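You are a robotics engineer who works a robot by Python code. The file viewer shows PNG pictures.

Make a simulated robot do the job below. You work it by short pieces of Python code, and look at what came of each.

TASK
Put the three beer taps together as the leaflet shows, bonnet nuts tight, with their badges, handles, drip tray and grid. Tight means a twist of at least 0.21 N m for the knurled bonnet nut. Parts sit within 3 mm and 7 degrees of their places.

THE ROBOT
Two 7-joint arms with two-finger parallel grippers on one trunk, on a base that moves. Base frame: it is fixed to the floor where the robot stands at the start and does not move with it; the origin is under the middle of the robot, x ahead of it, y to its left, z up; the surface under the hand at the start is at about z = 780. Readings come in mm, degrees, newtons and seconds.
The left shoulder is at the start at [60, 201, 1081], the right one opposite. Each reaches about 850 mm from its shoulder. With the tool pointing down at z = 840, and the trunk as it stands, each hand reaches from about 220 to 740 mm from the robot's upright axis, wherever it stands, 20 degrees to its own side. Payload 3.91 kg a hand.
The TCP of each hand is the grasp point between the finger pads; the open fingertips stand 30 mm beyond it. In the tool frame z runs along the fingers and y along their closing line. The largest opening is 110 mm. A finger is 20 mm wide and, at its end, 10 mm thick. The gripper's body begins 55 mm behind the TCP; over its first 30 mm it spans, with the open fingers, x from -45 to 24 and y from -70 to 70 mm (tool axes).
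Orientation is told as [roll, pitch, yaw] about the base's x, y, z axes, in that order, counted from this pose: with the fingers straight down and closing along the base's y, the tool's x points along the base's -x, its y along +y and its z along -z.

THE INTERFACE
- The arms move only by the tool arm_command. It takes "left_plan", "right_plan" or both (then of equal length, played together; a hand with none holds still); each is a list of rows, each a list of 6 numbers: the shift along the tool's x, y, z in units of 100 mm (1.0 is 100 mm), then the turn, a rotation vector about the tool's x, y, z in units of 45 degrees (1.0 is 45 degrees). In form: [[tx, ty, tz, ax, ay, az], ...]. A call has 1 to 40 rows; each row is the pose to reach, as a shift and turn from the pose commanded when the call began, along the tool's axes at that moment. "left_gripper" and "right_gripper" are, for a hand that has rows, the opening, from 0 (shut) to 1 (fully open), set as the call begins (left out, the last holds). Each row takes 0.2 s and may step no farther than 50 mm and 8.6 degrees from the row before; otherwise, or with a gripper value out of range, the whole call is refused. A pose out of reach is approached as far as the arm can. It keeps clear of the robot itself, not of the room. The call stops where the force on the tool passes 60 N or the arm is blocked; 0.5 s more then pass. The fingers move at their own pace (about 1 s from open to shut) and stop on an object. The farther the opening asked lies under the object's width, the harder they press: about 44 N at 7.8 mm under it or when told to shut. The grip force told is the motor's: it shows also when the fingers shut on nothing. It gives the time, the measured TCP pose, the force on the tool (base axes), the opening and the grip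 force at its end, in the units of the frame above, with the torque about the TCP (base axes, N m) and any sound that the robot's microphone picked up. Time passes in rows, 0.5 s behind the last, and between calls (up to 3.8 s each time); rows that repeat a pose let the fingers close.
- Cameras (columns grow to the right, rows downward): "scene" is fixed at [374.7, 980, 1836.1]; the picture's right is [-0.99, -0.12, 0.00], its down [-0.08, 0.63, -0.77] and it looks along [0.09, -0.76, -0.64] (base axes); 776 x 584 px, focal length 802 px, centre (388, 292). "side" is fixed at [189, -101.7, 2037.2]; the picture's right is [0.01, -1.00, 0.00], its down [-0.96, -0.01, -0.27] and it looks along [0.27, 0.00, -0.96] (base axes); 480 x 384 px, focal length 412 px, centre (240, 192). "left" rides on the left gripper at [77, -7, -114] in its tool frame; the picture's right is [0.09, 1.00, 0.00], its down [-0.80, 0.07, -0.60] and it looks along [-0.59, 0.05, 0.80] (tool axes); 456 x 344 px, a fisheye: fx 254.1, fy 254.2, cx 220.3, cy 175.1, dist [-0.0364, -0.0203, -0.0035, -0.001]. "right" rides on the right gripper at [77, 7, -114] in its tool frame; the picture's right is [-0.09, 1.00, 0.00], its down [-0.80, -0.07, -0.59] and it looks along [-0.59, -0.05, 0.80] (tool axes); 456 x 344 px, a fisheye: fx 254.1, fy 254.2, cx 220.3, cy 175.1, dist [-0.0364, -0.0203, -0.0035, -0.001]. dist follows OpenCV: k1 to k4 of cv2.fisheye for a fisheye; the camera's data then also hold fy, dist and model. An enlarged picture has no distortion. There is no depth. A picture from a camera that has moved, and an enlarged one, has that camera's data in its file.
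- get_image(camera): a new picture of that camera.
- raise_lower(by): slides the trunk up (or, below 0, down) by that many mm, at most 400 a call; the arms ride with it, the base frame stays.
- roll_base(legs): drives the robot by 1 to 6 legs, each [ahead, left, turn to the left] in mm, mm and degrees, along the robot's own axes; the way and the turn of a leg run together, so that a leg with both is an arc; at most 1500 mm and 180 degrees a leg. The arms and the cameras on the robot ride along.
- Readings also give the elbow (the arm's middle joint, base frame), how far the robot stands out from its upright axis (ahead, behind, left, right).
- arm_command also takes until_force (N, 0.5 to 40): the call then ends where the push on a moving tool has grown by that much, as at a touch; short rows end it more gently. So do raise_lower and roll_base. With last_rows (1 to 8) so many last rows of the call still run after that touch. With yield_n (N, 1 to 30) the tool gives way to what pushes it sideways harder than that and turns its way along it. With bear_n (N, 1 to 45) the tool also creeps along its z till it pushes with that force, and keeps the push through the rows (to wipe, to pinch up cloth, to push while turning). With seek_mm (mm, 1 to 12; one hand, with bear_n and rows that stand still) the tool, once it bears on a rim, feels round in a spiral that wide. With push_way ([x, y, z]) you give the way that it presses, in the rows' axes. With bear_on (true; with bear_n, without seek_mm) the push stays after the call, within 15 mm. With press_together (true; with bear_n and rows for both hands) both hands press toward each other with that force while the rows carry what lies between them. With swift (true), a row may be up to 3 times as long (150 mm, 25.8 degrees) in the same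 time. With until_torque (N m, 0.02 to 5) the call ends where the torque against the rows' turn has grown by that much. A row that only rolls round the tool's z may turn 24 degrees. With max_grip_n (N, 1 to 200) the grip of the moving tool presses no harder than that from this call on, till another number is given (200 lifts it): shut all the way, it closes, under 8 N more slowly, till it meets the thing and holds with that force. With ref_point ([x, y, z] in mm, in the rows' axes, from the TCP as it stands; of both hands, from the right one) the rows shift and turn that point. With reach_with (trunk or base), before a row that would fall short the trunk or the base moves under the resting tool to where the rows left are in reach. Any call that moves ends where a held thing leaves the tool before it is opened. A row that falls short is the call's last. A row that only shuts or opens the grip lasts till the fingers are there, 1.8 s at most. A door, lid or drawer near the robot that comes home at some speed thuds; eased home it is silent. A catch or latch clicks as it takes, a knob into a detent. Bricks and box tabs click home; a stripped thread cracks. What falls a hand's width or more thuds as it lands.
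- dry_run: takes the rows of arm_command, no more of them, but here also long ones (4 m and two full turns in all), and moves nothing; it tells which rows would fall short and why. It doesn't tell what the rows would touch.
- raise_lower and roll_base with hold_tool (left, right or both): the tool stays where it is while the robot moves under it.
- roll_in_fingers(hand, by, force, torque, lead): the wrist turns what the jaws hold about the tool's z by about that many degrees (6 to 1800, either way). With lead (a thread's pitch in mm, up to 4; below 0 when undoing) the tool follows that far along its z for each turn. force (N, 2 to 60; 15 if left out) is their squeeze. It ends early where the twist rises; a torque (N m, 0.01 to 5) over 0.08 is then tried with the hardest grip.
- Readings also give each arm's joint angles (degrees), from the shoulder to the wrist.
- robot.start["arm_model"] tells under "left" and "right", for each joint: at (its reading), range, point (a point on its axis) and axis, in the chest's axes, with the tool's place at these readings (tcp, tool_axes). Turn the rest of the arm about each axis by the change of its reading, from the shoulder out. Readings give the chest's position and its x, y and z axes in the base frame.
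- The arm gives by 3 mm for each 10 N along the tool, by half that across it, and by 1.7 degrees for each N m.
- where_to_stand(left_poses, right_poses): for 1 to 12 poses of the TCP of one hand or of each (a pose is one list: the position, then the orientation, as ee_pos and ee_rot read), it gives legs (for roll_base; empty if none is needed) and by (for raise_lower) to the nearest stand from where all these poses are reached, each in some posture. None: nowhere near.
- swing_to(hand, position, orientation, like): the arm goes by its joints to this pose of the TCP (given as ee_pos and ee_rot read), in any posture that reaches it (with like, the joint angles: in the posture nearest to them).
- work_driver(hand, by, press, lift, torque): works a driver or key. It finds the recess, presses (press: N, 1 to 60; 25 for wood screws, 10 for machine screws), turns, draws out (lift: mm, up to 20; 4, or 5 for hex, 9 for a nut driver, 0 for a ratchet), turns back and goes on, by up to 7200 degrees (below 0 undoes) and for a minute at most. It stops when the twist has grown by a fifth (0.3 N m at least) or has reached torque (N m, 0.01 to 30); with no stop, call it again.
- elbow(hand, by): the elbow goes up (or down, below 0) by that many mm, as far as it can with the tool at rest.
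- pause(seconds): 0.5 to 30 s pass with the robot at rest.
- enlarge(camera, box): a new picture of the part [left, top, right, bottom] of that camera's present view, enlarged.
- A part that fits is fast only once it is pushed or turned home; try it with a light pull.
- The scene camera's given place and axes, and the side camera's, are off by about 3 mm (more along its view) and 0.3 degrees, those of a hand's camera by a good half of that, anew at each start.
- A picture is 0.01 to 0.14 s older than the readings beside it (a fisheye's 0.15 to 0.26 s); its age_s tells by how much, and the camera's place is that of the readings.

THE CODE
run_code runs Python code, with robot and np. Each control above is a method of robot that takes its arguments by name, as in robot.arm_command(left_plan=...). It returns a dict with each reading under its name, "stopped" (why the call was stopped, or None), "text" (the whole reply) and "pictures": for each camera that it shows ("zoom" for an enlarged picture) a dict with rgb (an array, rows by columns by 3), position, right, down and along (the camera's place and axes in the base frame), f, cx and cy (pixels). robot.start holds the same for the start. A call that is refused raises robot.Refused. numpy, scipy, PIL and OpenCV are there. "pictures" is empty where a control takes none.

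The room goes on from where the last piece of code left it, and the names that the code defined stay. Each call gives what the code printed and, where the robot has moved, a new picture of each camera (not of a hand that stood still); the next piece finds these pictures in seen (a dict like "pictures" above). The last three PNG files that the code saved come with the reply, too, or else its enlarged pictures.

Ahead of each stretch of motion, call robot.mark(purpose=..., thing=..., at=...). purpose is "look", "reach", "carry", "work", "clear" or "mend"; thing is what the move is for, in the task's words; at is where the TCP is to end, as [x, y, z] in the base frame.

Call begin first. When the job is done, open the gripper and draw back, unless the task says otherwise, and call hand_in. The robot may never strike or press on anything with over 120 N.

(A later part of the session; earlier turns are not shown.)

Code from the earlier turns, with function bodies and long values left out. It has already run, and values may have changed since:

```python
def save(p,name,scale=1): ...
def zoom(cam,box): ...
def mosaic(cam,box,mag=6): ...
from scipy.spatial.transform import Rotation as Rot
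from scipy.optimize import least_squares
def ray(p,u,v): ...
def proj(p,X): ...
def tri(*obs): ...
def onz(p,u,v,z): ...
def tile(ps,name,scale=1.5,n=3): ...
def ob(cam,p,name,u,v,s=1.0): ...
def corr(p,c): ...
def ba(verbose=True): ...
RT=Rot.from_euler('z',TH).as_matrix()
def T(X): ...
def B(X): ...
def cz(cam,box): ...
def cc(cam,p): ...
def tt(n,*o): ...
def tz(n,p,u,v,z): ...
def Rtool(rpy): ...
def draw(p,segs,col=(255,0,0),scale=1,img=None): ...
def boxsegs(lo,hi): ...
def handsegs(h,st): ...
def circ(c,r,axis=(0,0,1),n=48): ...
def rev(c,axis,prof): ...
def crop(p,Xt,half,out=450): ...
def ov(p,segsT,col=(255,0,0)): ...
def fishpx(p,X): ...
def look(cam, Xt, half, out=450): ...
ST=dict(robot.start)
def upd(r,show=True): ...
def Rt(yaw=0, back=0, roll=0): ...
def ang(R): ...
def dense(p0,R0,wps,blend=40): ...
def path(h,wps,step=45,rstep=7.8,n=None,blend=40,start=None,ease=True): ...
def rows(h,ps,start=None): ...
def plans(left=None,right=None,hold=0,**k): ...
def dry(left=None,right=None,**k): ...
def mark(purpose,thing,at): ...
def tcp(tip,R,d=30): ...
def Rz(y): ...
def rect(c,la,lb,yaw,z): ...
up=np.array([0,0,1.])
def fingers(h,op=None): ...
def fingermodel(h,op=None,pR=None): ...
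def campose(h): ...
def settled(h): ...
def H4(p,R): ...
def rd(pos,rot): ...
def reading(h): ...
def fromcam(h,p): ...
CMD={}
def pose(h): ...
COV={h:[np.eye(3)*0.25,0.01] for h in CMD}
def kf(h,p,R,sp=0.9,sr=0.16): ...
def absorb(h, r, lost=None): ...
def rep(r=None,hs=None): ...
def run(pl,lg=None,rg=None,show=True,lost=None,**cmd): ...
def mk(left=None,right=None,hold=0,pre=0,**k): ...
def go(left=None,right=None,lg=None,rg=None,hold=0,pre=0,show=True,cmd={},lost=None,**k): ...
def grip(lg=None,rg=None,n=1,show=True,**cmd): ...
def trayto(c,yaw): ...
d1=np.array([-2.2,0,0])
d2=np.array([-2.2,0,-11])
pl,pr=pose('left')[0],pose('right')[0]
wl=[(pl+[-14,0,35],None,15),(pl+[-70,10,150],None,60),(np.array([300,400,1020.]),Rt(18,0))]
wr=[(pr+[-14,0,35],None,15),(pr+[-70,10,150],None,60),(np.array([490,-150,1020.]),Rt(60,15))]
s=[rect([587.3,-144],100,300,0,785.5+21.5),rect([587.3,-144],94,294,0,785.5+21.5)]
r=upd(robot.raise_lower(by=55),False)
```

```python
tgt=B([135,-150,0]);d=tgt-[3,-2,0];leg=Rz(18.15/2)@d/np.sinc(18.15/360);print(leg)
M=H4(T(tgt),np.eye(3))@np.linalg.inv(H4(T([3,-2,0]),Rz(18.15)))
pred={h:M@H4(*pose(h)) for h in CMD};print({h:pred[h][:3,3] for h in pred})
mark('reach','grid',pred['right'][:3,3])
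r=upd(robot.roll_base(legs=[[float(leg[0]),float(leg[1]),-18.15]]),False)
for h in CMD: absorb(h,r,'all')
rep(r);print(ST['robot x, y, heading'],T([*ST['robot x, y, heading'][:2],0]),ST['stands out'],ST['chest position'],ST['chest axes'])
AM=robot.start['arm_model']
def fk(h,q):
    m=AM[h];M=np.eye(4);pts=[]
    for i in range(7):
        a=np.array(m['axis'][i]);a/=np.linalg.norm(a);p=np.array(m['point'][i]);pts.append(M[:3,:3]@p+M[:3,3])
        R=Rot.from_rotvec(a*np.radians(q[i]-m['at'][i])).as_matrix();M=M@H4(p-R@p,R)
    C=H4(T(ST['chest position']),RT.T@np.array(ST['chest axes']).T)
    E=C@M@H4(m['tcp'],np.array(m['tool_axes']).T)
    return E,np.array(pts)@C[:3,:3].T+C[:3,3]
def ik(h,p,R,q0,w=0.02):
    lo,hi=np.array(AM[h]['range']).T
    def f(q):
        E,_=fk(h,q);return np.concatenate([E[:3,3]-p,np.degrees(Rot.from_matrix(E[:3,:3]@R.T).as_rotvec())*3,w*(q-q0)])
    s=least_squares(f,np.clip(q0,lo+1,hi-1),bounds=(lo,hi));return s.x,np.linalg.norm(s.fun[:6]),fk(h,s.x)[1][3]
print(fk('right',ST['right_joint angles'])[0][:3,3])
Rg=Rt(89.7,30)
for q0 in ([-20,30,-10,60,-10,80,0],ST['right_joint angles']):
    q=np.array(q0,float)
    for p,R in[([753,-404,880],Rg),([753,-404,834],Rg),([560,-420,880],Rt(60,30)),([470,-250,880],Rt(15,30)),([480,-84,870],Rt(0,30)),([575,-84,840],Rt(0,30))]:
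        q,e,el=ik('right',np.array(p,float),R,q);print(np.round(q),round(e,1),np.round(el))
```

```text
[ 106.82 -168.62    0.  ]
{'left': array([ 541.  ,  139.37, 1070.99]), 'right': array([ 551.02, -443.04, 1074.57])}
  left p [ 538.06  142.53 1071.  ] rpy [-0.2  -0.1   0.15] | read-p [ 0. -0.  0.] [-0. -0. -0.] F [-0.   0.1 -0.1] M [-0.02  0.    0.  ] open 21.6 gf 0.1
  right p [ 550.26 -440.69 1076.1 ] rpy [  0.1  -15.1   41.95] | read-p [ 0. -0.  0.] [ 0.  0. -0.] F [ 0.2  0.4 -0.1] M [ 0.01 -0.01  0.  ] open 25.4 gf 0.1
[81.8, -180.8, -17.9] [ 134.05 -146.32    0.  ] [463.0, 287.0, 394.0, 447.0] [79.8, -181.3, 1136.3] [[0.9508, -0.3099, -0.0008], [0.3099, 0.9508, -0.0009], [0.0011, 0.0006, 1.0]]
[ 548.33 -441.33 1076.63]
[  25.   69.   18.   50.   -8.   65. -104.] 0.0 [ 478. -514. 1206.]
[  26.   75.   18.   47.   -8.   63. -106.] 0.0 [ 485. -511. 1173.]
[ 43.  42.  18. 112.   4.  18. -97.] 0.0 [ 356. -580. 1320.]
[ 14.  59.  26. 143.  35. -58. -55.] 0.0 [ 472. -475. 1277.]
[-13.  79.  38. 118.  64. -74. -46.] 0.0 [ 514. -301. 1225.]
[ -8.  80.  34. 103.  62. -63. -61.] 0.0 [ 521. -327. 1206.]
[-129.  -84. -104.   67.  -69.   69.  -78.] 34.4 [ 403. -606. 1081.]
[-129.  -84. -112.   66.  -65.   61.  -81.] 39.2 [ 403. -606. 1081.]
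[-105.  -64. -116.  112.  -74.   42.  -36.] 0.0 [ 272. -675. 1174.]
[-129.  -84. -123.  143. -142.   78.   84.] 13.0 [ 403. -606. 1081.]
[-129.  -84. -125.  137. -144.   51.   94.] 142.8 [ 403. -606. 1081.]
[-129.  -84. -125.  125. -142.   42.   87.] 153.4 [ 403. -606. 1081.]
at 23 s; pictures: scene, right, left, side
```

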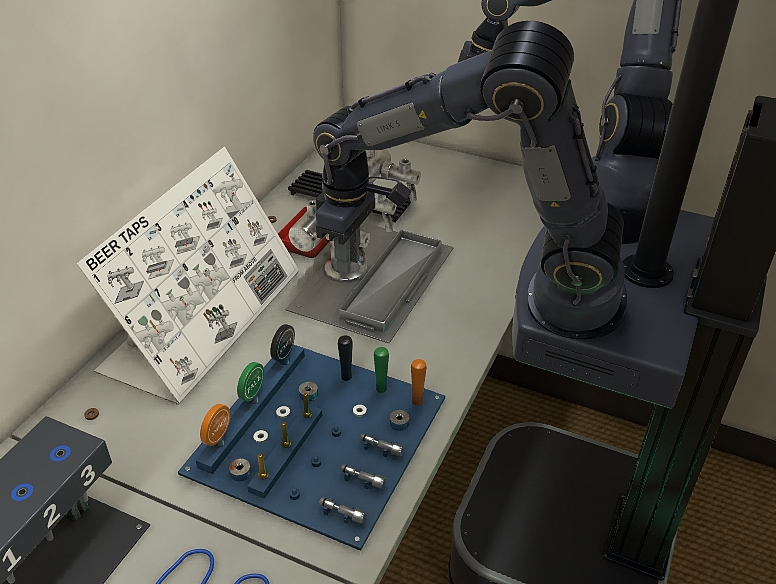

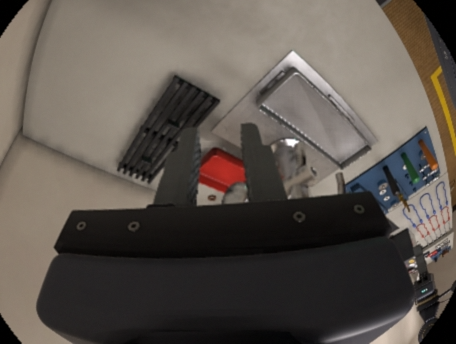

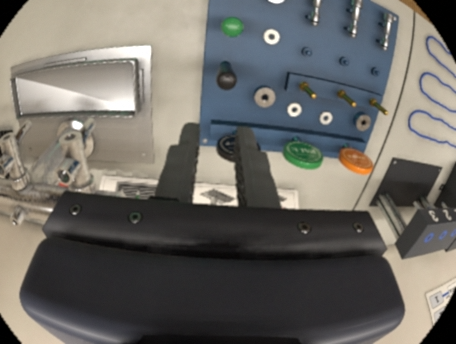

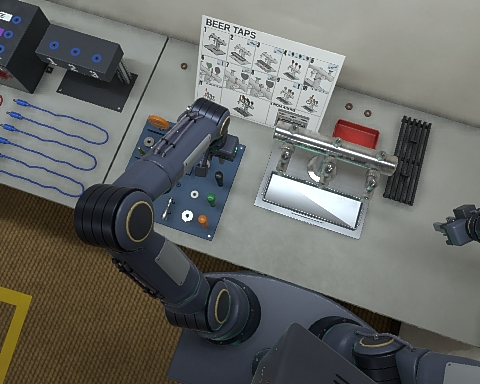

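```python
q0=np.array(ST['right_joint angles']);print(q0)
for tp in ([700,-430,1000],[745,-410,920]):
  for like in ([0,45,0,70,0,70,-90],[-20,50,-30,70,-10,70,-70]):
    q1,e,el=ik('right',np.array(tp,float),Rg,np.array(like,float));print('target',tp,np.round(q1),e)
    for t in np.linspace(0,1,7):
        E,pts_=fk('right',q0+(q1-q0)*t);print('   tip',np.round(E[:3,3]+E[:3,2]*30),'wrist',np.round(pts_[5]),'elbow',np.round(pts_[3]),'cam',np.round((E@[95,7,-120,1])[:3]))
p,R=pose('left')
tile([ov(look('scene',p,60,600),fingermodel('left')),ov(look('side',pose('right')[0],60,600),fingermodel('right'))],'a.png',1,3)
```

```text
[-124.2  -14.2 -130.6  110.9  -24.8   49.5  -37.7]
target [700, -430, 1000] [  19.   47.    4.   67.    7.   69. -109.] 0.005005099021472406
   tip [ 554. -436. 1048.] wrist [ 509. -477. 1275.] elbow [ 237. -526. 1421.] cam [ 452. -518. 1168.]
   tip [ 580. -478. 1140.] wrist [ 494. -493. 1359.] elbow [ 195. -486. 1446.] cam [ 460. -550. 1250.]
   tip [ 601. -482. 1198.] wrist [ 505. -469. 1412.] elbow [ 200. -430. 1465.] cam [ 483. -547. 1314.]
   tip [ 635. -461. 1195.] wrist [ 553. -435. 1414.] elbow [ 250. -388. 1467.] cam [ 539. -529. 1328.]
   tip [ 670. -436. 1131.] wrist [ 622. -426. 1361.] elbow [ 325. -384. 1445.] cam [ 613. -521. 1276.]
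   tip [ 691. -418. 1042.] wrist [ 679. -459. 1273.] elbow [ 394. -426. 1396.] cam [ 670. -537. 1172.]
   tip [ 700. -415.  974.] wrist [ 699. -532. 1178.] elbow [ 425. -505. 1324.] cam [ 692. -572. 1056.]
target [700, -430, 1000] [  13.   47.   -8.   67.   16.   70. -115.] 0.011933357694037406
   tip [ 554. -436. 1048.] wrist [ 509. -477. 1275.] elbow [ 237. -526. 1421.] cam [ 452. -518. 1168.]
   tip [ 577. -478. 1137.] wrist [ 494. -497. 1356.] elbow [ 195. -486. 1446.] cam [ 458. -551. 1247.]
   tip [ 597. -485. 1196.] wrist [ 502. -478. 1411.] elbow [ 198. -430. 1465.] cam [ 479. -553. 1310.]
   tip [ 630. -465. 1198.] wrist [ 547. -447. 1418.] elbow [ 245. -385. 1468.] cam [ 531. -537. 1328.]
   tip [ 667. -440. 1141.] wrist [ 615. -438. 1370.] elbow [ 320. -374. 1448.] cam [ 605. -529. 1282.]
   tip [ 690. -422. 1052.] wrist [ 674. -467. 1282.] elbow [ 392. -408. 1402.] cam [ 666. -543. 1180.]
   tip [ 700. -415.  974.] wrist [ 700. -532. 1178.] elbow [ 434. -480. 1332.] cam [ 692. -572. 1056.]
target [745, -410, 920] [  19.   62.    5.   54.    6.   66. -109.] 0.006515057026949368
   tip [ 554. -436. 1048.] wrist [ 509. -477. 1275.] elbow [ 237. -526. 1421.] cam [ 452. -518. 1168.]
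   tip [ 591. -485. 1163.] wrist [ 495. -487. 1378.] elbow [ 192. -473. 1451.] cam [ 465. -549. 1270.]
   tip [ 624. -480. 1234.] wrist [ 514. -444. 1438.] elbow [ 206. -402. 1470.] cam [ 498. -533. 1348.]
   tip [ 676. -444. 1218.] wrist [ 581. -393. 1427.] elbow [ 274. -352. 1464.] cam [ 575. -497. 1354.]
   tip [ 725. -412. 1120.] wrist [ 668. -380. 1346.] elbow [ 368. -350. 1425.] cam [ 668. -484. 1272.]
   tip [ 744. -394.  991.] wrist [ 731. -422. 1224.] elbow [ 447. -404. 1351.] cam [ 729. -506. 1128.]
   tip [ 745. -395.  894.] wrist [ 744. -512. 1098.] elbow [ 474. -494. 1252.] cam [ 737. -552.  976.]
target [745, -410, 920] [  15.   62.   -4.   54.   14.   67. -113.] 0.011798985989182725
   tip [ 554. -436. 1048.] wrist [ 509. -477. 1275.] elbow [ 237. -526. 1421.] cam [ 452. -518. 1168.]
   tip [ 589. -485. 1161.] wrist [ 495. -491. 1376.] elbow [ 192. -473. 1451.] cam [ 463. -551. 1268.]
   tip [ 621. -483. 1233.] wrist [ 511. -453. 1438.] elbow [ 205. -402. 1470.] cam [ 494. -538. 1345.]
   tip [ 672. -448. 1222.] wrist [ 576. -404. 1432.] elbow [ 271. -349. 1465.] cam [ 568. -505. 1355.]
   tip [ 723. -417. 1129.] wrist [ 663. -390. 1355.] elbow [ 364. -343. 1427.] cam [ 662. -492. 1278.]
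   tip [ 745. -398.  999.] wrist [ 729. -429. 1232.] elbow [ 445. -390. 1356.] cam [ 726. -512. 1135.]
   tip [ 745. -395.  894.] wrist [ 744. -512. 1098.] elbow [ 479. -477. 1258.] cam [ 737. -552.  976.]
at 23 s; pictures: a.png
```

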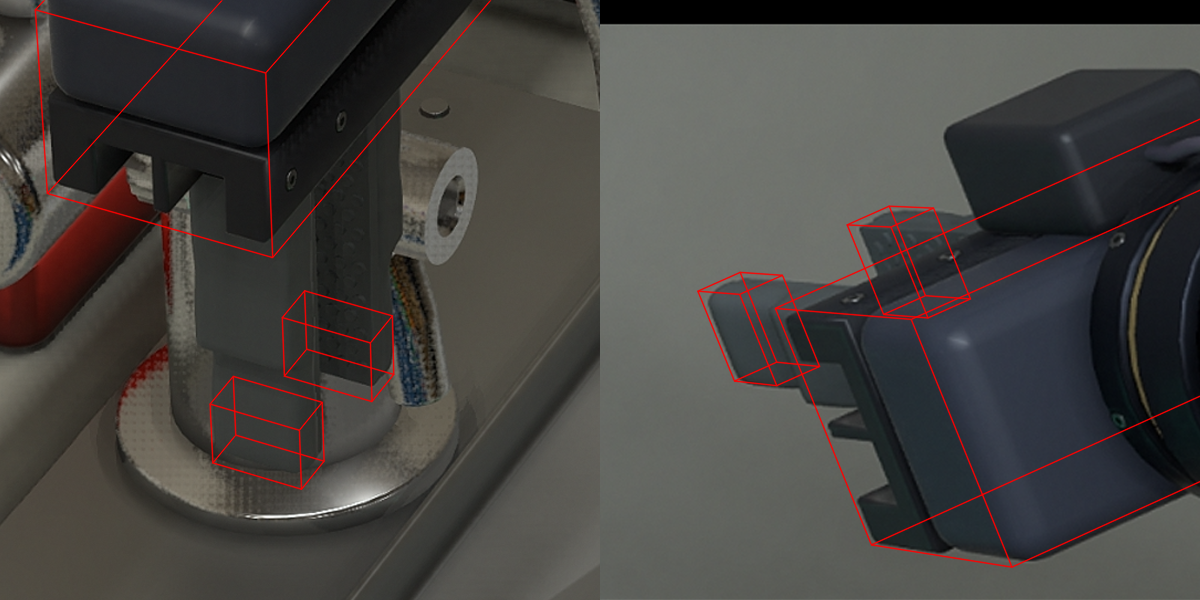

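```python
def swing(h,p,R,like):
    r=upd(robot.swing_to(hand=h,position=[float(x) for x in B(p)],orientation=[float(x) for x in ang(RT@R)],like=[float(x) for x in like]),False)
    CMD[h]=(np.array(p,float),R.copy());COV[h]=[np.eye(3)*1.0,0.03];absorb(h,r);rep(r,[h]);print(ST[h+'_joint angles'],T(ST[h+'_elbow']));return r
Rg=Rt(89.7,30)
tabT=np.array([753.0,-392.8,813])
gG=tcp(tabT+Rg[:,2]*5.8,Rg);print(gG)
tp=np.array([725,-435,965.]);q1,e,el=ik('right',tp,Rg,np.array([0,45,0,70,0,70,-90.]));print(q1,e)
mark('reach','grid',gG)
swing('right',tp,Rg,q1)
r=go(right=[(gG-Rg[:,2]*35,Rg)])
print(ST['right_joint angles'],T(ST['right_elbow']))
def gridmodel(M):
    ss=[rect([0,0],290,90,0,19.5)]+boxsegs([-64,-12,19.5],[-56,12,39.5])+boxsegs([56,-12,19.5],[64,12,39.5])
    return [x@M[:3,:3].T+M[:3,3] for x in ss]
Mgrid=H4([813.6,-393.3,782],Rz(-0.3))
s=gridmodel(Mgrid)+fingers('right')
tile([ov(look('right',tabT,50,600),s),ov(look('side',tabT,70,600),s),ov(look('scene',tabT+[-30,0,20],70,600),s)],'a.png',1,3)
```

```text
[ 752.94 -404.9   833.96]
[  20.35   54.76    4.39   59.      6.38   69.33 -109.77] 0.005677469214473022
  right p [ 725.67 -434.61  964.89] rpy [  0.   -30.11  89.73] | read-p [ 0.5  0.3 -0.1] [ 0.1 -0.   0. ] F [ 0.4 -0.6 -0.5] M [-0.03  0.01  0.04] open 25.4 gf 0.2
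[20.0, 54.0, 3.6, 60.3, 7.3, 68.7, -110.4] [ 449.68 -503.37 1291.4 ]
  right p [ 752.14 -422.05  864.28] rpy [  0.   -30.04  89.72] | read-p [-1.2  0.6  0. ] [ 0.1 -0.   0. ] F [-0.5 -0.9 -0.9] M [-0.01 -0.01  0.  ] open 25.4 gf 0.0
[21.2, 69.1, 4.0, 49.4, 6.5, 64.8, -112.3] [ 484.81 -496.9  1212.2 ]
at 30 s; pictures: scene, right, side, a.png
```

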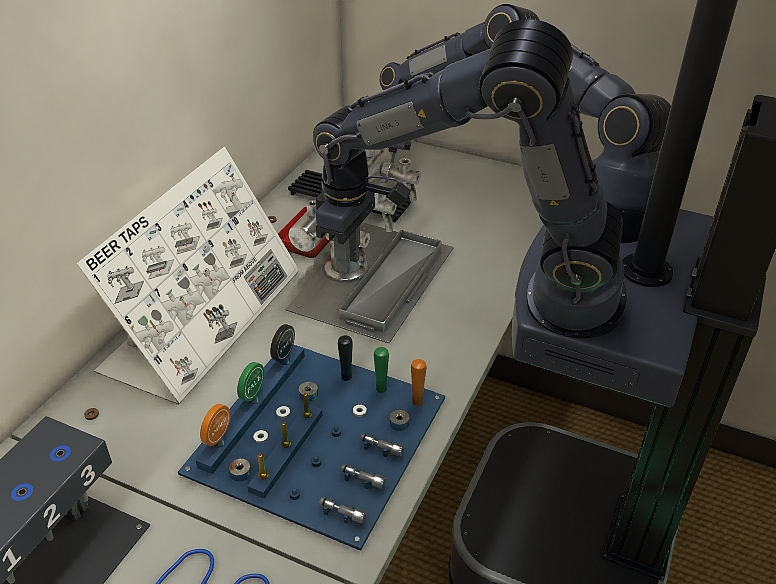

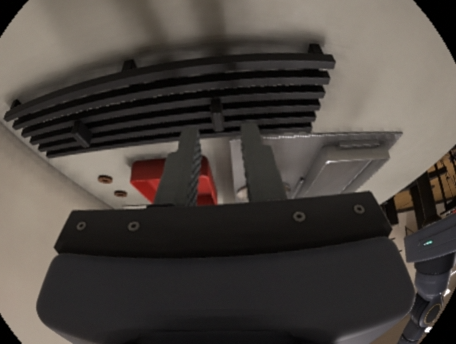

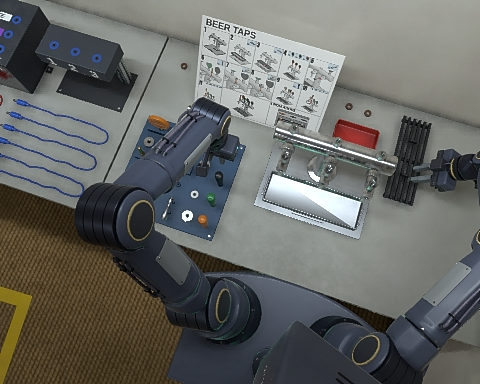

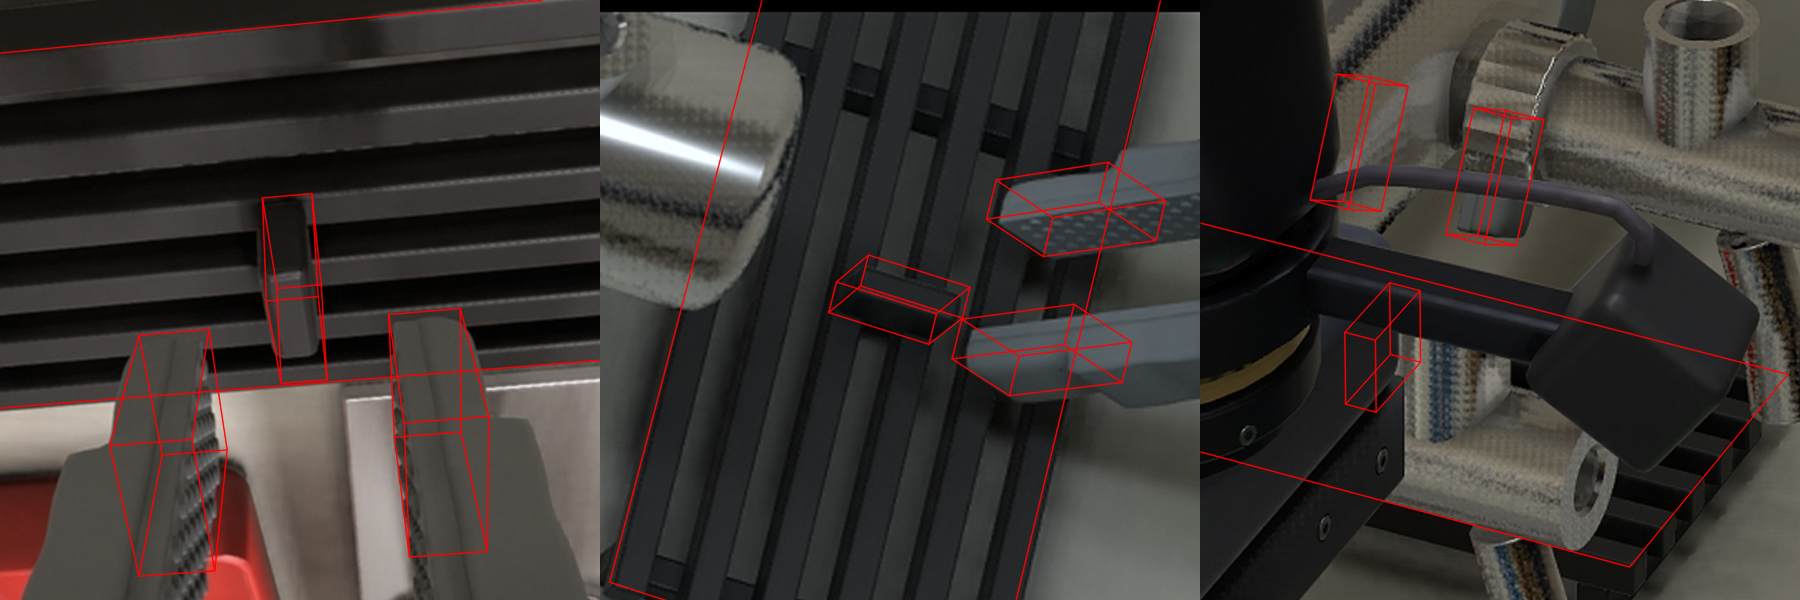

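```python
def boxpts(lo,hi,d=5):
    g=[np.linspace(l,h,max(2,int(np.ceil((h-l)/d))+1)) for l,h in zip(lo,hi)]
    X=np.stack(np.meshgrid(*g,indexing='ij'),-1).reshape(-1,3)
    return X[(np.isclose(X,lo)|np.isclose(X,hi)).any(1)]
def handpts(op,h='left'):
    o=op/2;sg=-1 if h=='left' else 1
    L=[boxpts([-24,-55,-98],[24,55,-55]),boxpts([-45,-18,-104],[-24,18,-60]),boxpts([35,-6,-122],[75,6,-108]),boxpts([68,7*sg-15,-142],[104,7*sg+15,-106])]
    for s_ in(1,-1):
        L+=[boxpts([-10,o,15],[10,o+10,30],2.5)*[1,s_,1],boxpts([-11,o,-55],[11,o+16,15])*[1,s_,1]]
    L+=[circ([0,0,z],r,n=40) for z,r in[(-100,34),(-110,37),(-120,38),(-135,38),(-150,36),(-170,45),(-190,55),(-205,60)]]
    return np.vstack(L)
TB={1:-23.3,2:-143.3,3:-263.4}
def cyl(a,b,r): return (np.array(a,float),np.array(b,float),r)
OBST={'bar':cyl([697,20,972],[697,-310,972],28),'col':cyl([697,-143,785],[697,-143,972],31),'flange':cyl([697,-143,785],[697,-143,794],48)}
for i,b in TB.items():
    OBST.update({f'tap{i}':cyl([587,b,971.6],[670,b,971.6],14.5),f'ring{i}':cyl([648,b,971.6],[665,b,971.6],20),f'neck{i}':cyl([617,b,972],[617,b,1003.3],12),f'spout{i}':cyl([603,b,960],[595,b,915],8),f'sock{i}':cyl([697,b,990],[697,b,1020.7],11)})
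def sd(X,c):
    a,b,r=c;L=np.linalg.norm(b-a);u=(b-a)/L;t=(X-a)@u;rad=np.linalg.norm(X-a-np.outer(t,u),axis=1)-r;ax=np.maximum(-t,t-L)
    return np.hypot(np.maximum(rad,0),np.maximum(ax,0))+np.minimum(np.maximum(rad,ax),0)
def clear(ps,X,skip=(),n=4):
    best={}
    for i in range(len(ps)):
        sub=[ps[i]] if i==0 else [((ps[i-1][0]+ps[i][0])/2,ps[i][1]),ps[i]]
        for p,R in sub:
            W=X@R.T+p
            for k,c in OBST.items():
                if k in skip: continue
                d=sd(W,c).min()
                if d<best.get(k,(1e9,))[0]: best[k]=(round(float(d),1),i)
    return sorted(best.items(),key=lambda x:x[1][0])[:n]
gG=tcp(np.array([754,-389.9,807.6]),Rg)
RELg=np.linalg.inv(H4([814.2,-393.3,782],Rz(-0.3)))@H4(gG,Rg)
def gridto(tab,yaw):
    R=Rz(yaw);M=H4(np.array(tab,float)-R@[-60.2,0,0],R)@RELg;return (M[:3,3],M[:3,:3])
wg=[gridto([754,-393,822],-0.3)+(18,),gridto([610,-400,828],-35)+(60,),gridto([535,-290,826],-80)+(60,),gridto([535,-110,824],-90)+(30,),gridto([587.3,-83.8,822],-90)+(8,),gridto([587.3,-83.8,812],-90)]
ps=path('right',wg,step=36,start=(gG,Rg));print(len(ps))
print(clear(ps,handpts(8,'right')))
gp=(boxpts([-145,-45,0],[145,45,20],8)-RELg[:3,3])@RELg[:3,:3];print(clear(ps,gp))
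q=np.array(ST['right_joint angles'])
for p,R in ps[::3]+ps[-1:]:
    q,e,el=ik('right',p,R,q);print(np.round(q),round(e,1),np.round(el),np.round(fk('right',q)[1][5]))
print(robot.dry_run(right_plan=rows('right',[(gG,Rg)]+ps))['text'])
```

```text
20
[('spout2', (19.7, 19)), ('spout1', (19.9, 19)), ('tap2', (29.9, 18)), ('tap1', (31.3, 18))]
[('flange', (24.6, 19)), ('col', (33.8, 19)), ('spout3', (68.5, 9)), ('spout1', (70.6, 17))]
[  20.   71.    4.   49.    7.   63. -111.] 0.0 [ 494. -490. 1204.] [ 753. -507. 1032.]
[  23.   53.    3.   84.   14.   38. -105.] 0.0 [ 441. -520. 1292.] [ 643. -505. 1054.]
[  30.   44.   10.  112.   24.    9. -100.] 0.0 [ 395. -544. 1327.] [ 529. -466. 1056.]
[ 31.  46.  21. 129.  29. -23. -81.] 0.0 [ 404. -548. 1314.] [ 461. -382. 1056.]
[ 16.  58.  27. 134.  42. -53. -60.] 0.0 [ 468. -485. 1281.] [ 424. -274. 1055.]
[ -2.  69.  33. 124.  58. -64. -53.] 0.0 [ 509. -383. 1254.] [ 421. -161. 1054.]
[ -9.  75.  36. 106.  66. -64. -62.] 0.0 [ 517. -334. 1234.] [ 469.  -86. 1051.]
[ -9.  77.  35. 104.  65. -64. -62.] 0.0 [ 519. -331. 1226.] [ 473.  -84. 1041.]
every row is in reach
at 30 s; pictures: scene, side
```

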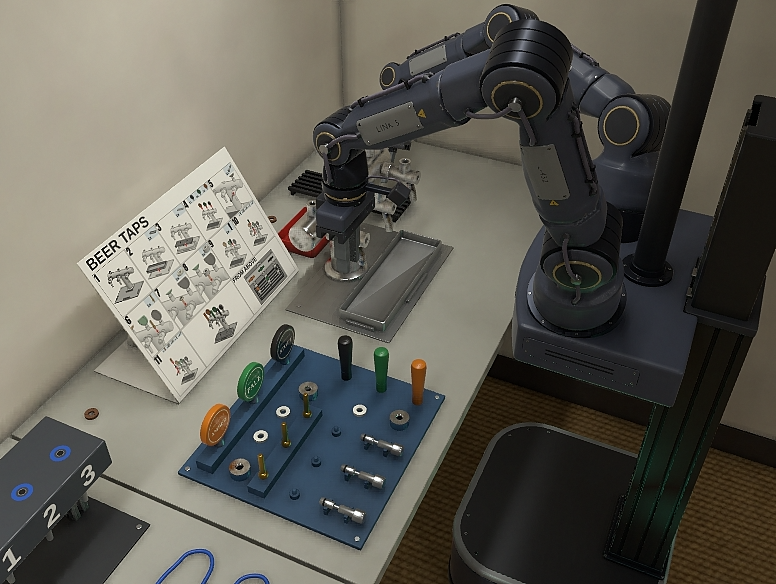

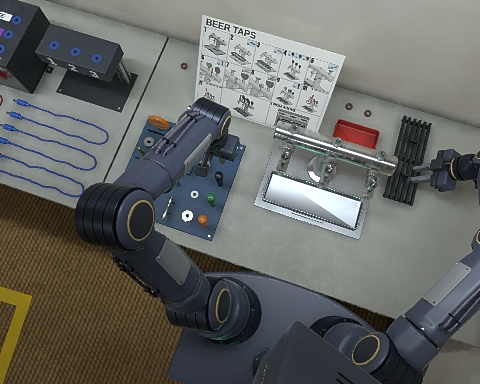

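```python
mark('reach','grid',gG)
r=go(right=[(gG,Rg)],step=20)
r=grip(rg=0)
if 4<ST['right_opening']<12:
    mark('carry','grid',wg[-1][0])
    ps=path('right',wg[:-1]+[gridto([587.3,-83.8,815],-90)],step=36)
    r=run({'right':ps[:7]})
    print(ST['right_joint angles'],T(ST['right_elbow']),ST['stands out'])
    Mg=H4(*pose('right'))@np.linalg.inv(RELg);s=gridmodel(Mg)
    tile([ov(look('right',Mg[:3,3]+up*10,150,700),s),ov(look('side',Mg[:3,3]+up*10,160,700),s)],'a.png',1,3)
```

```text
right p [ 753.57 -405.13  833.45] rpy [  0.   -30.03  89.71] | read-p [-0.9 -0.6 -0.3] [ 0.1 -0.   0. ] F [ 0.5 -0.  -0.3] M [ 0.02 -0.03  0.01] open 25.4 gf 0.1
  right p [ 753.43 -405.36  833.57] rpy [  0.   -30.04  89.72] | read-p [-0.5 -0.8  0.4] [ 0.1 -0.   0. ] F [ 0.3  0.3 -0.2] M [-0.09 -0.01 -0.02] open 7.3 gf 44.3
  right p [ 596.88 -388.77  878.99] rpy [  0.06 -29.94  49.36] | read-p [0.8 0.1 0.2] [-0.   0.3  0.2] F [-0.  -0.5 -1.8] M [ 0.07  0.09 -0.01] open 7.2 gf 43.7
[29.8, 43.4, 9.5, 111.5, 22.6, 10.4, -98.2] [ 394.25 -539.43 1327.  ] [504.0, 287.0, 392.0, 468.0]
at 34 s; pictures: scene, right, side, a.png
```

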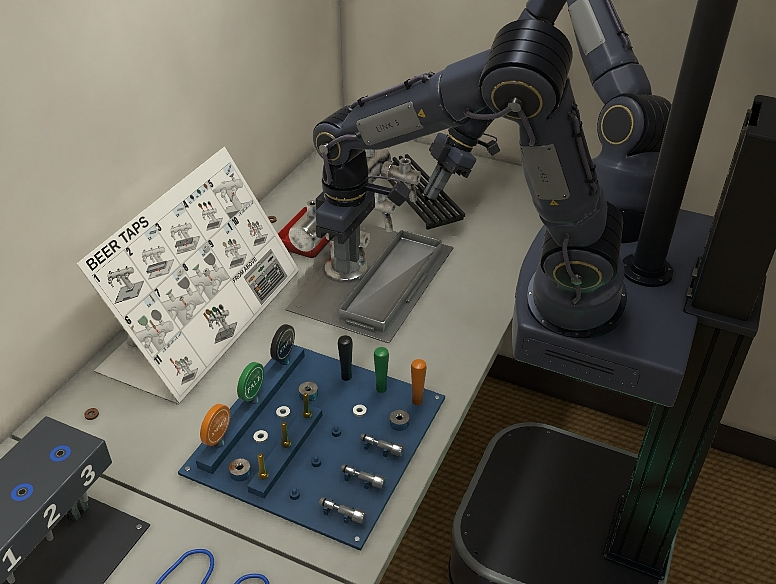

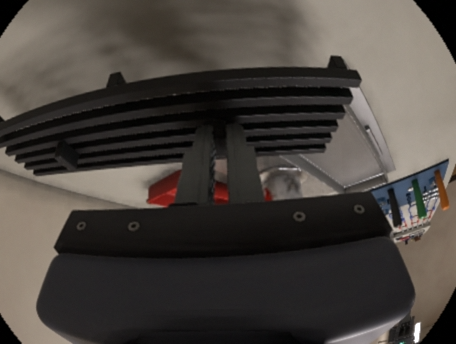

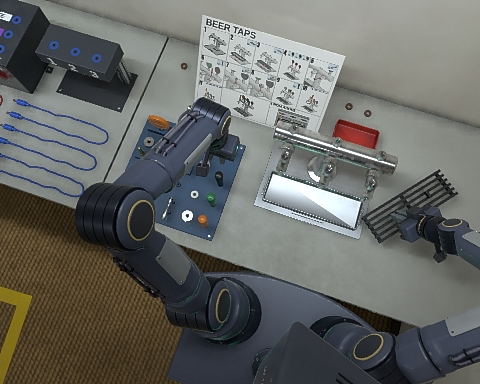

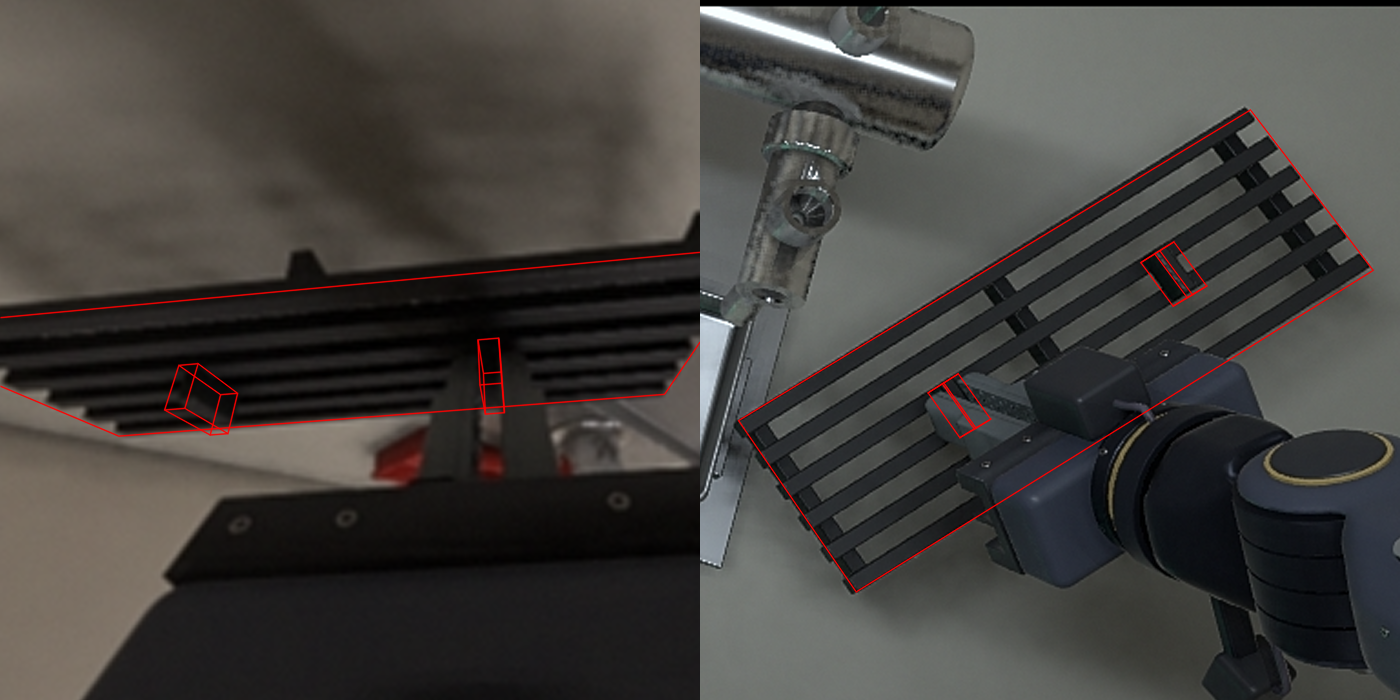

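```python
r=run({'right':ps[7:]})
Mg=H4(*pose('right'))@np.linalg.inv(RELg);s=gridmodel(Mg);print(Mg[:3,3])
trs=[rect([587.3,-144],100,300,0,807),rect([587.3,-144],94,294,0,807)]
def ov2(p,s,g): return draw(p,[B(x) for x in g],(0,255,0),img=ov(p,s))
tile([ov2(look('scene',[587,-20,820],75,600),s,trs),ov2(look('scene',[587,-270,820],75,600),s,trs),ov2(look('side',[587,-20,820],75,600),s,trs),ov2(look('side',[587,-270,820],75,600),s,trs),ov2(look('right',[560,-20,815],60,600),s,trs),ov2(look('right',[560,-270,815],75,600),s,trs)],'a.png',1,3)
```

```text
right p [575.51 -83.67 866.67] rpy [ -0.   -29.96   0.05] | read-p [0.3 0.3 0.2] [-0.   0.2  0.2] F [ 0.1 -0.8 -1.7] M [ 0.1   0.04 -0.01] open 7.2 gf 43.4
[ 587.44 -143.87  815.08]
at 38 s; pictures: scene, right, side, a.png
```

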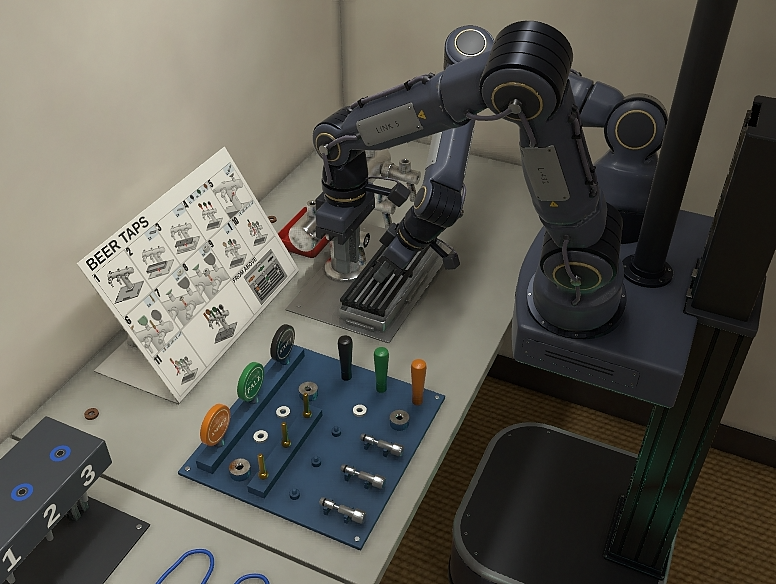

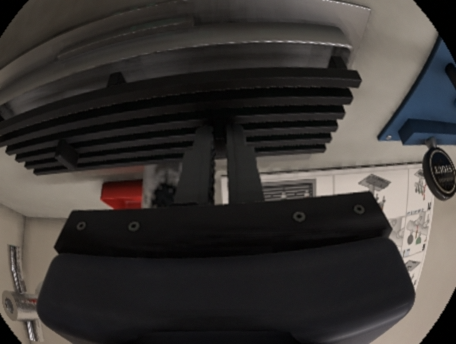

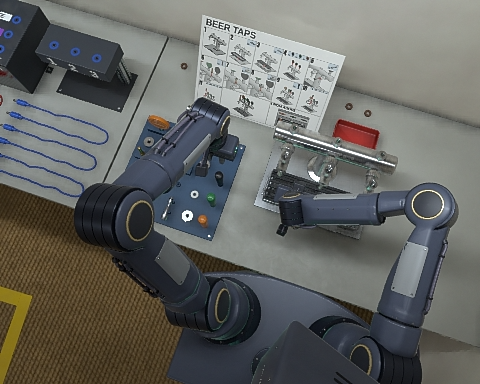

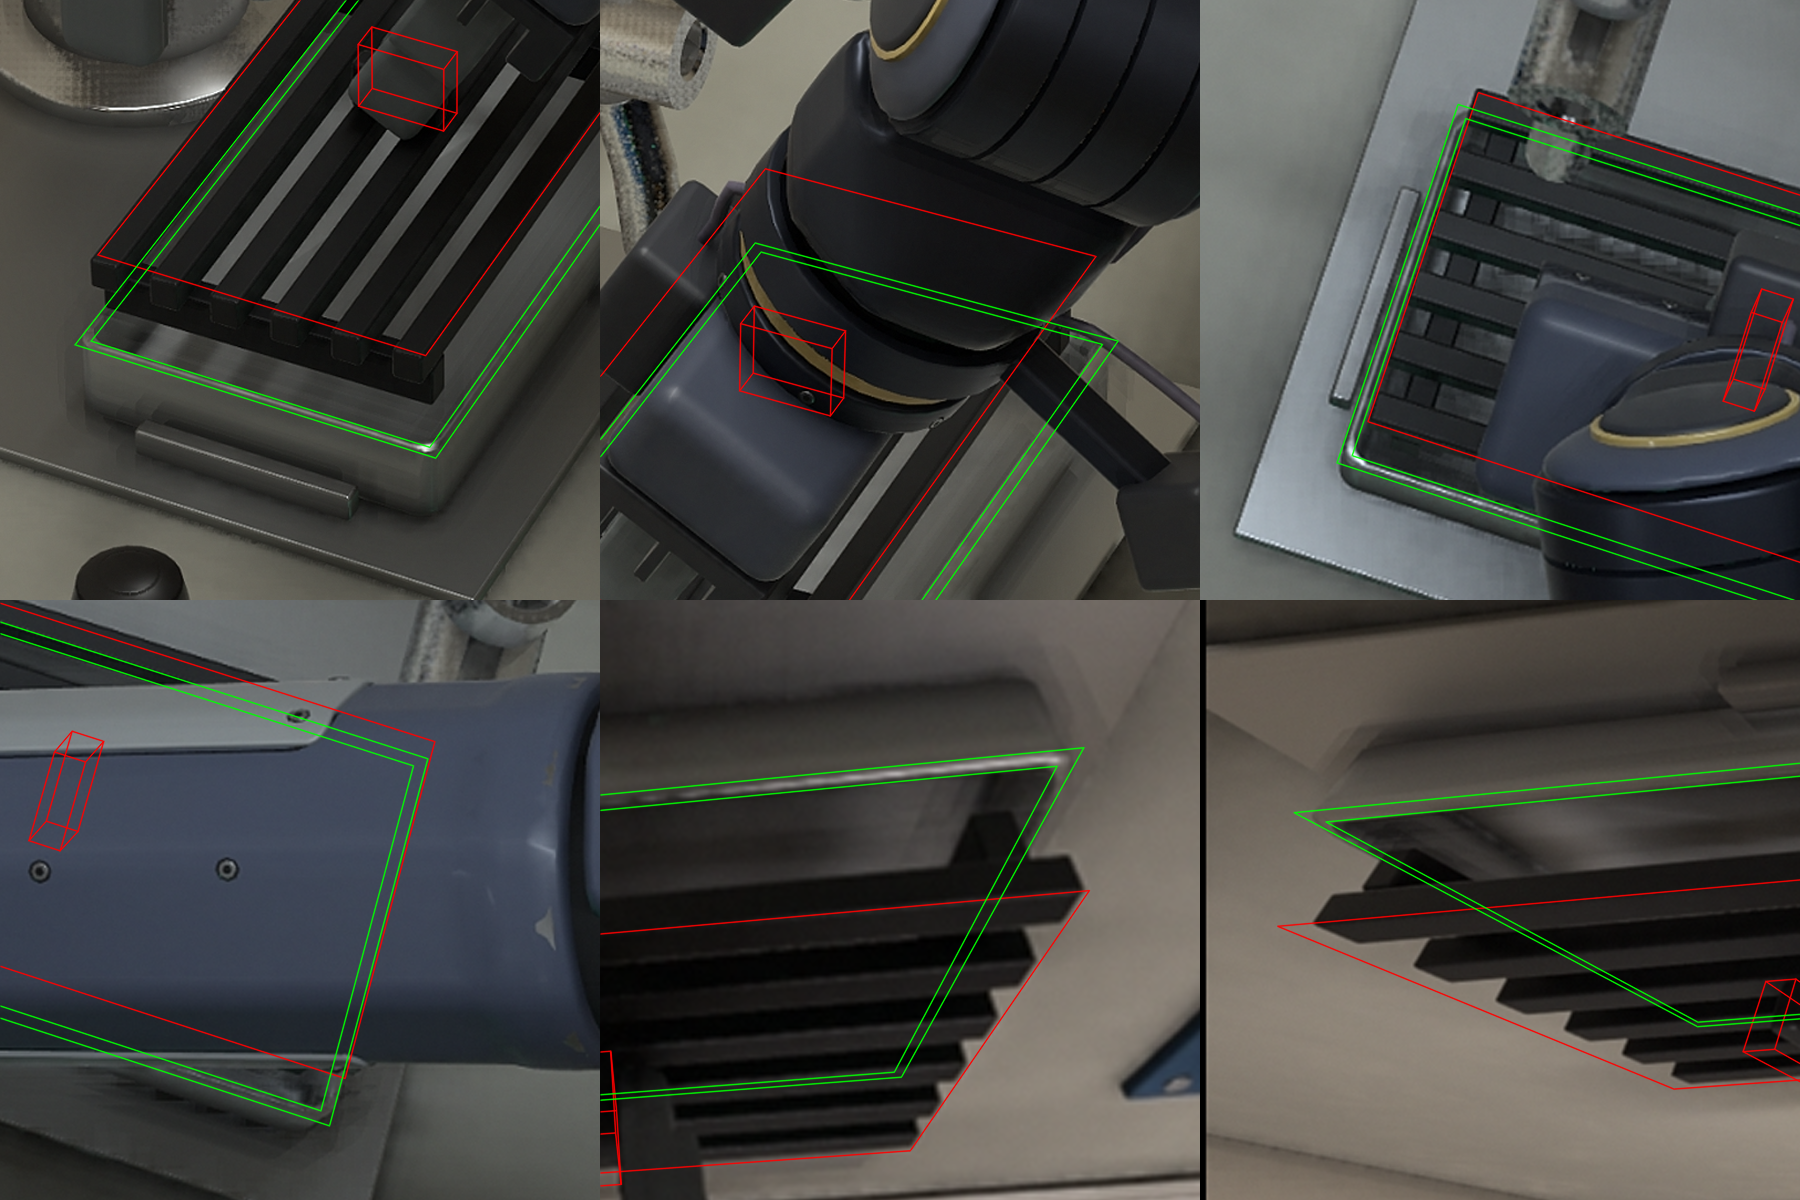

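```python
p0=pose('right')[0]
mark('carry','grid',p0+[-0.6,0,-26.5])
r=go(right=[(p0+[-0.6,0,-29],)],step=4,ease=False,cmd=dict(until_force=5))
Mg=H4(*pose('right'))@np.linalg.inv(RELg);s=gridmodel(Mg);print(Mg[:3,3])
tile([look('scene',[587,-20,810],75,500),look('right',[560,-20,805],60,500),look('right',[560,-270,805],75,500)],'a.png',1,3)
```

```text
right p [575.92 -83.14 861.72] rpy [ -0.1  -29.97   0.05] | read-p [ 1.1  1.1 -0. ] [-0.3 -0.  -0.2] F [ 0.3  0.3 -1.6] M [0.1  0.03 0.02] open 7.2 gf 43.4
  stopped: stopped in row 3 (right hand): the force on the tool changed by as much as was asked; the commanded pose now lies on the row's line, as far along as the tool got ["stopped in row 3 (right hand): the force on the tool changed by as much as was asked; the commanded pose now lies on the row's line, as far along as the tool got"]
[ 587.81 -143.43  810.22]
at 39 s; pictures: scene, right, side, a.png
```

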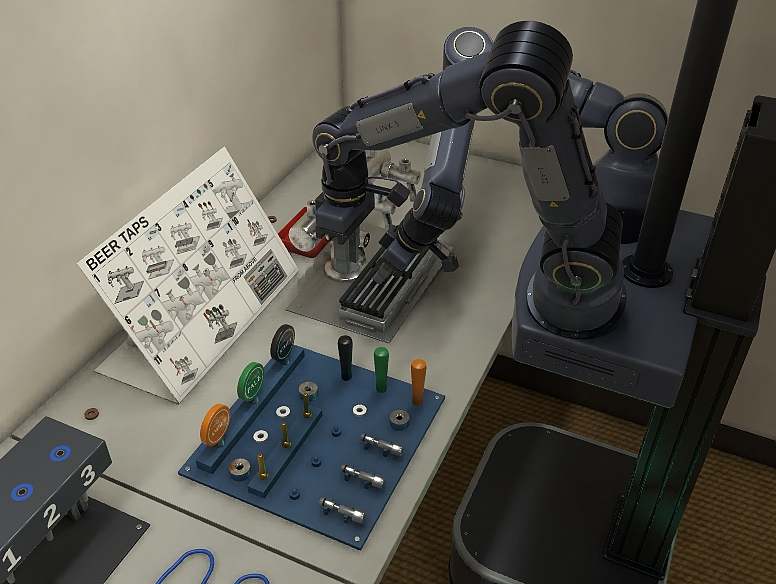

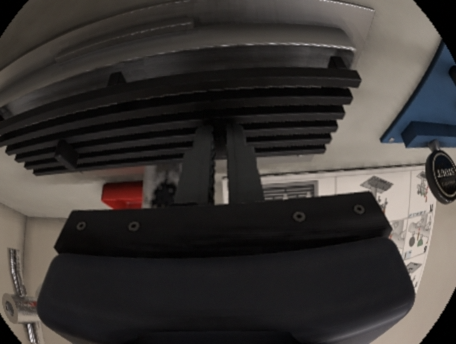

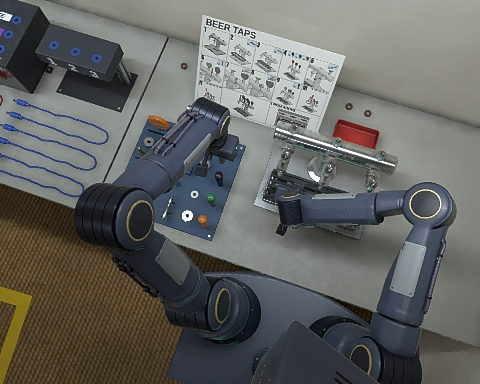

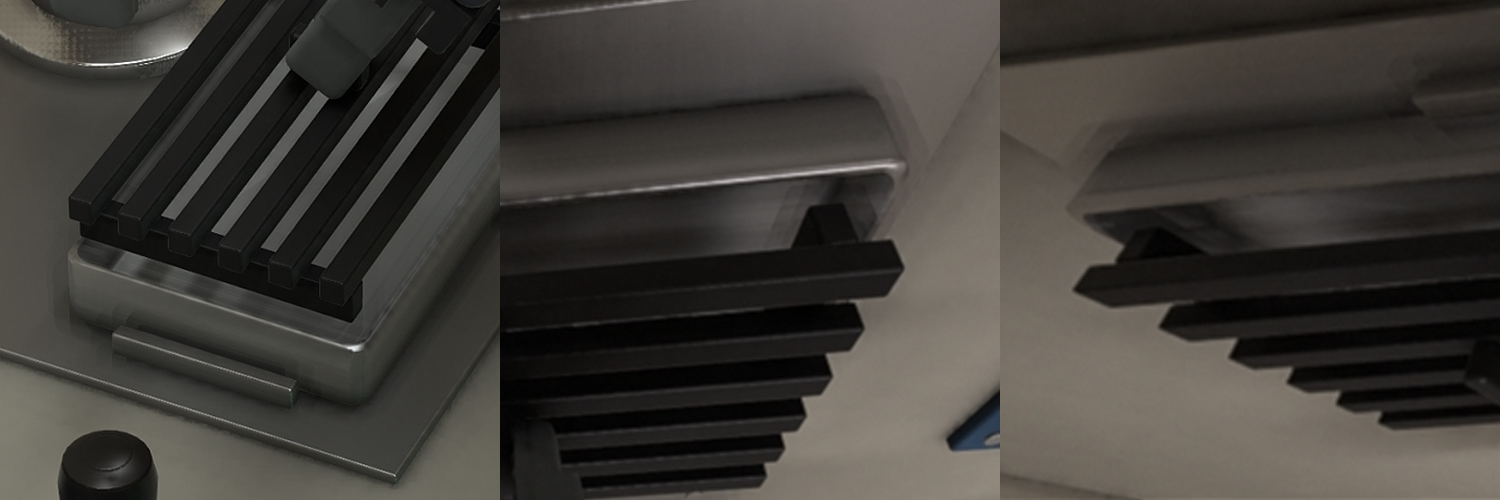

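```python
def gridmodel(M):
    ss=[rect([0,0],290,90,0,19.5)]
    for x in(-132,0,132): ss+=boxsegs([x-4,-45,0],[x+4,45,12])
    return [x@M[:3,:3].T+M[:3,3] for x in ss]
s=gridmodel(Mg)
V=[look('scene',[632,-10,812],25,600),look('scene',[542,-10,812],25,600),look('side',[632,-10,815],35,600),look('side',[632,-270,815],35,600),look('right',[542,-144,810],25,600),look('right',[542,-275,810],30,600)]
for v in V: v['rgb']=(255*(v['rgb']/255.)**0.6).astype(np.uint8)
tile([ov2(v,s,trs) for v in V],'a.png',1,3)
```

```text
at 39 s; pictures: a.png
```

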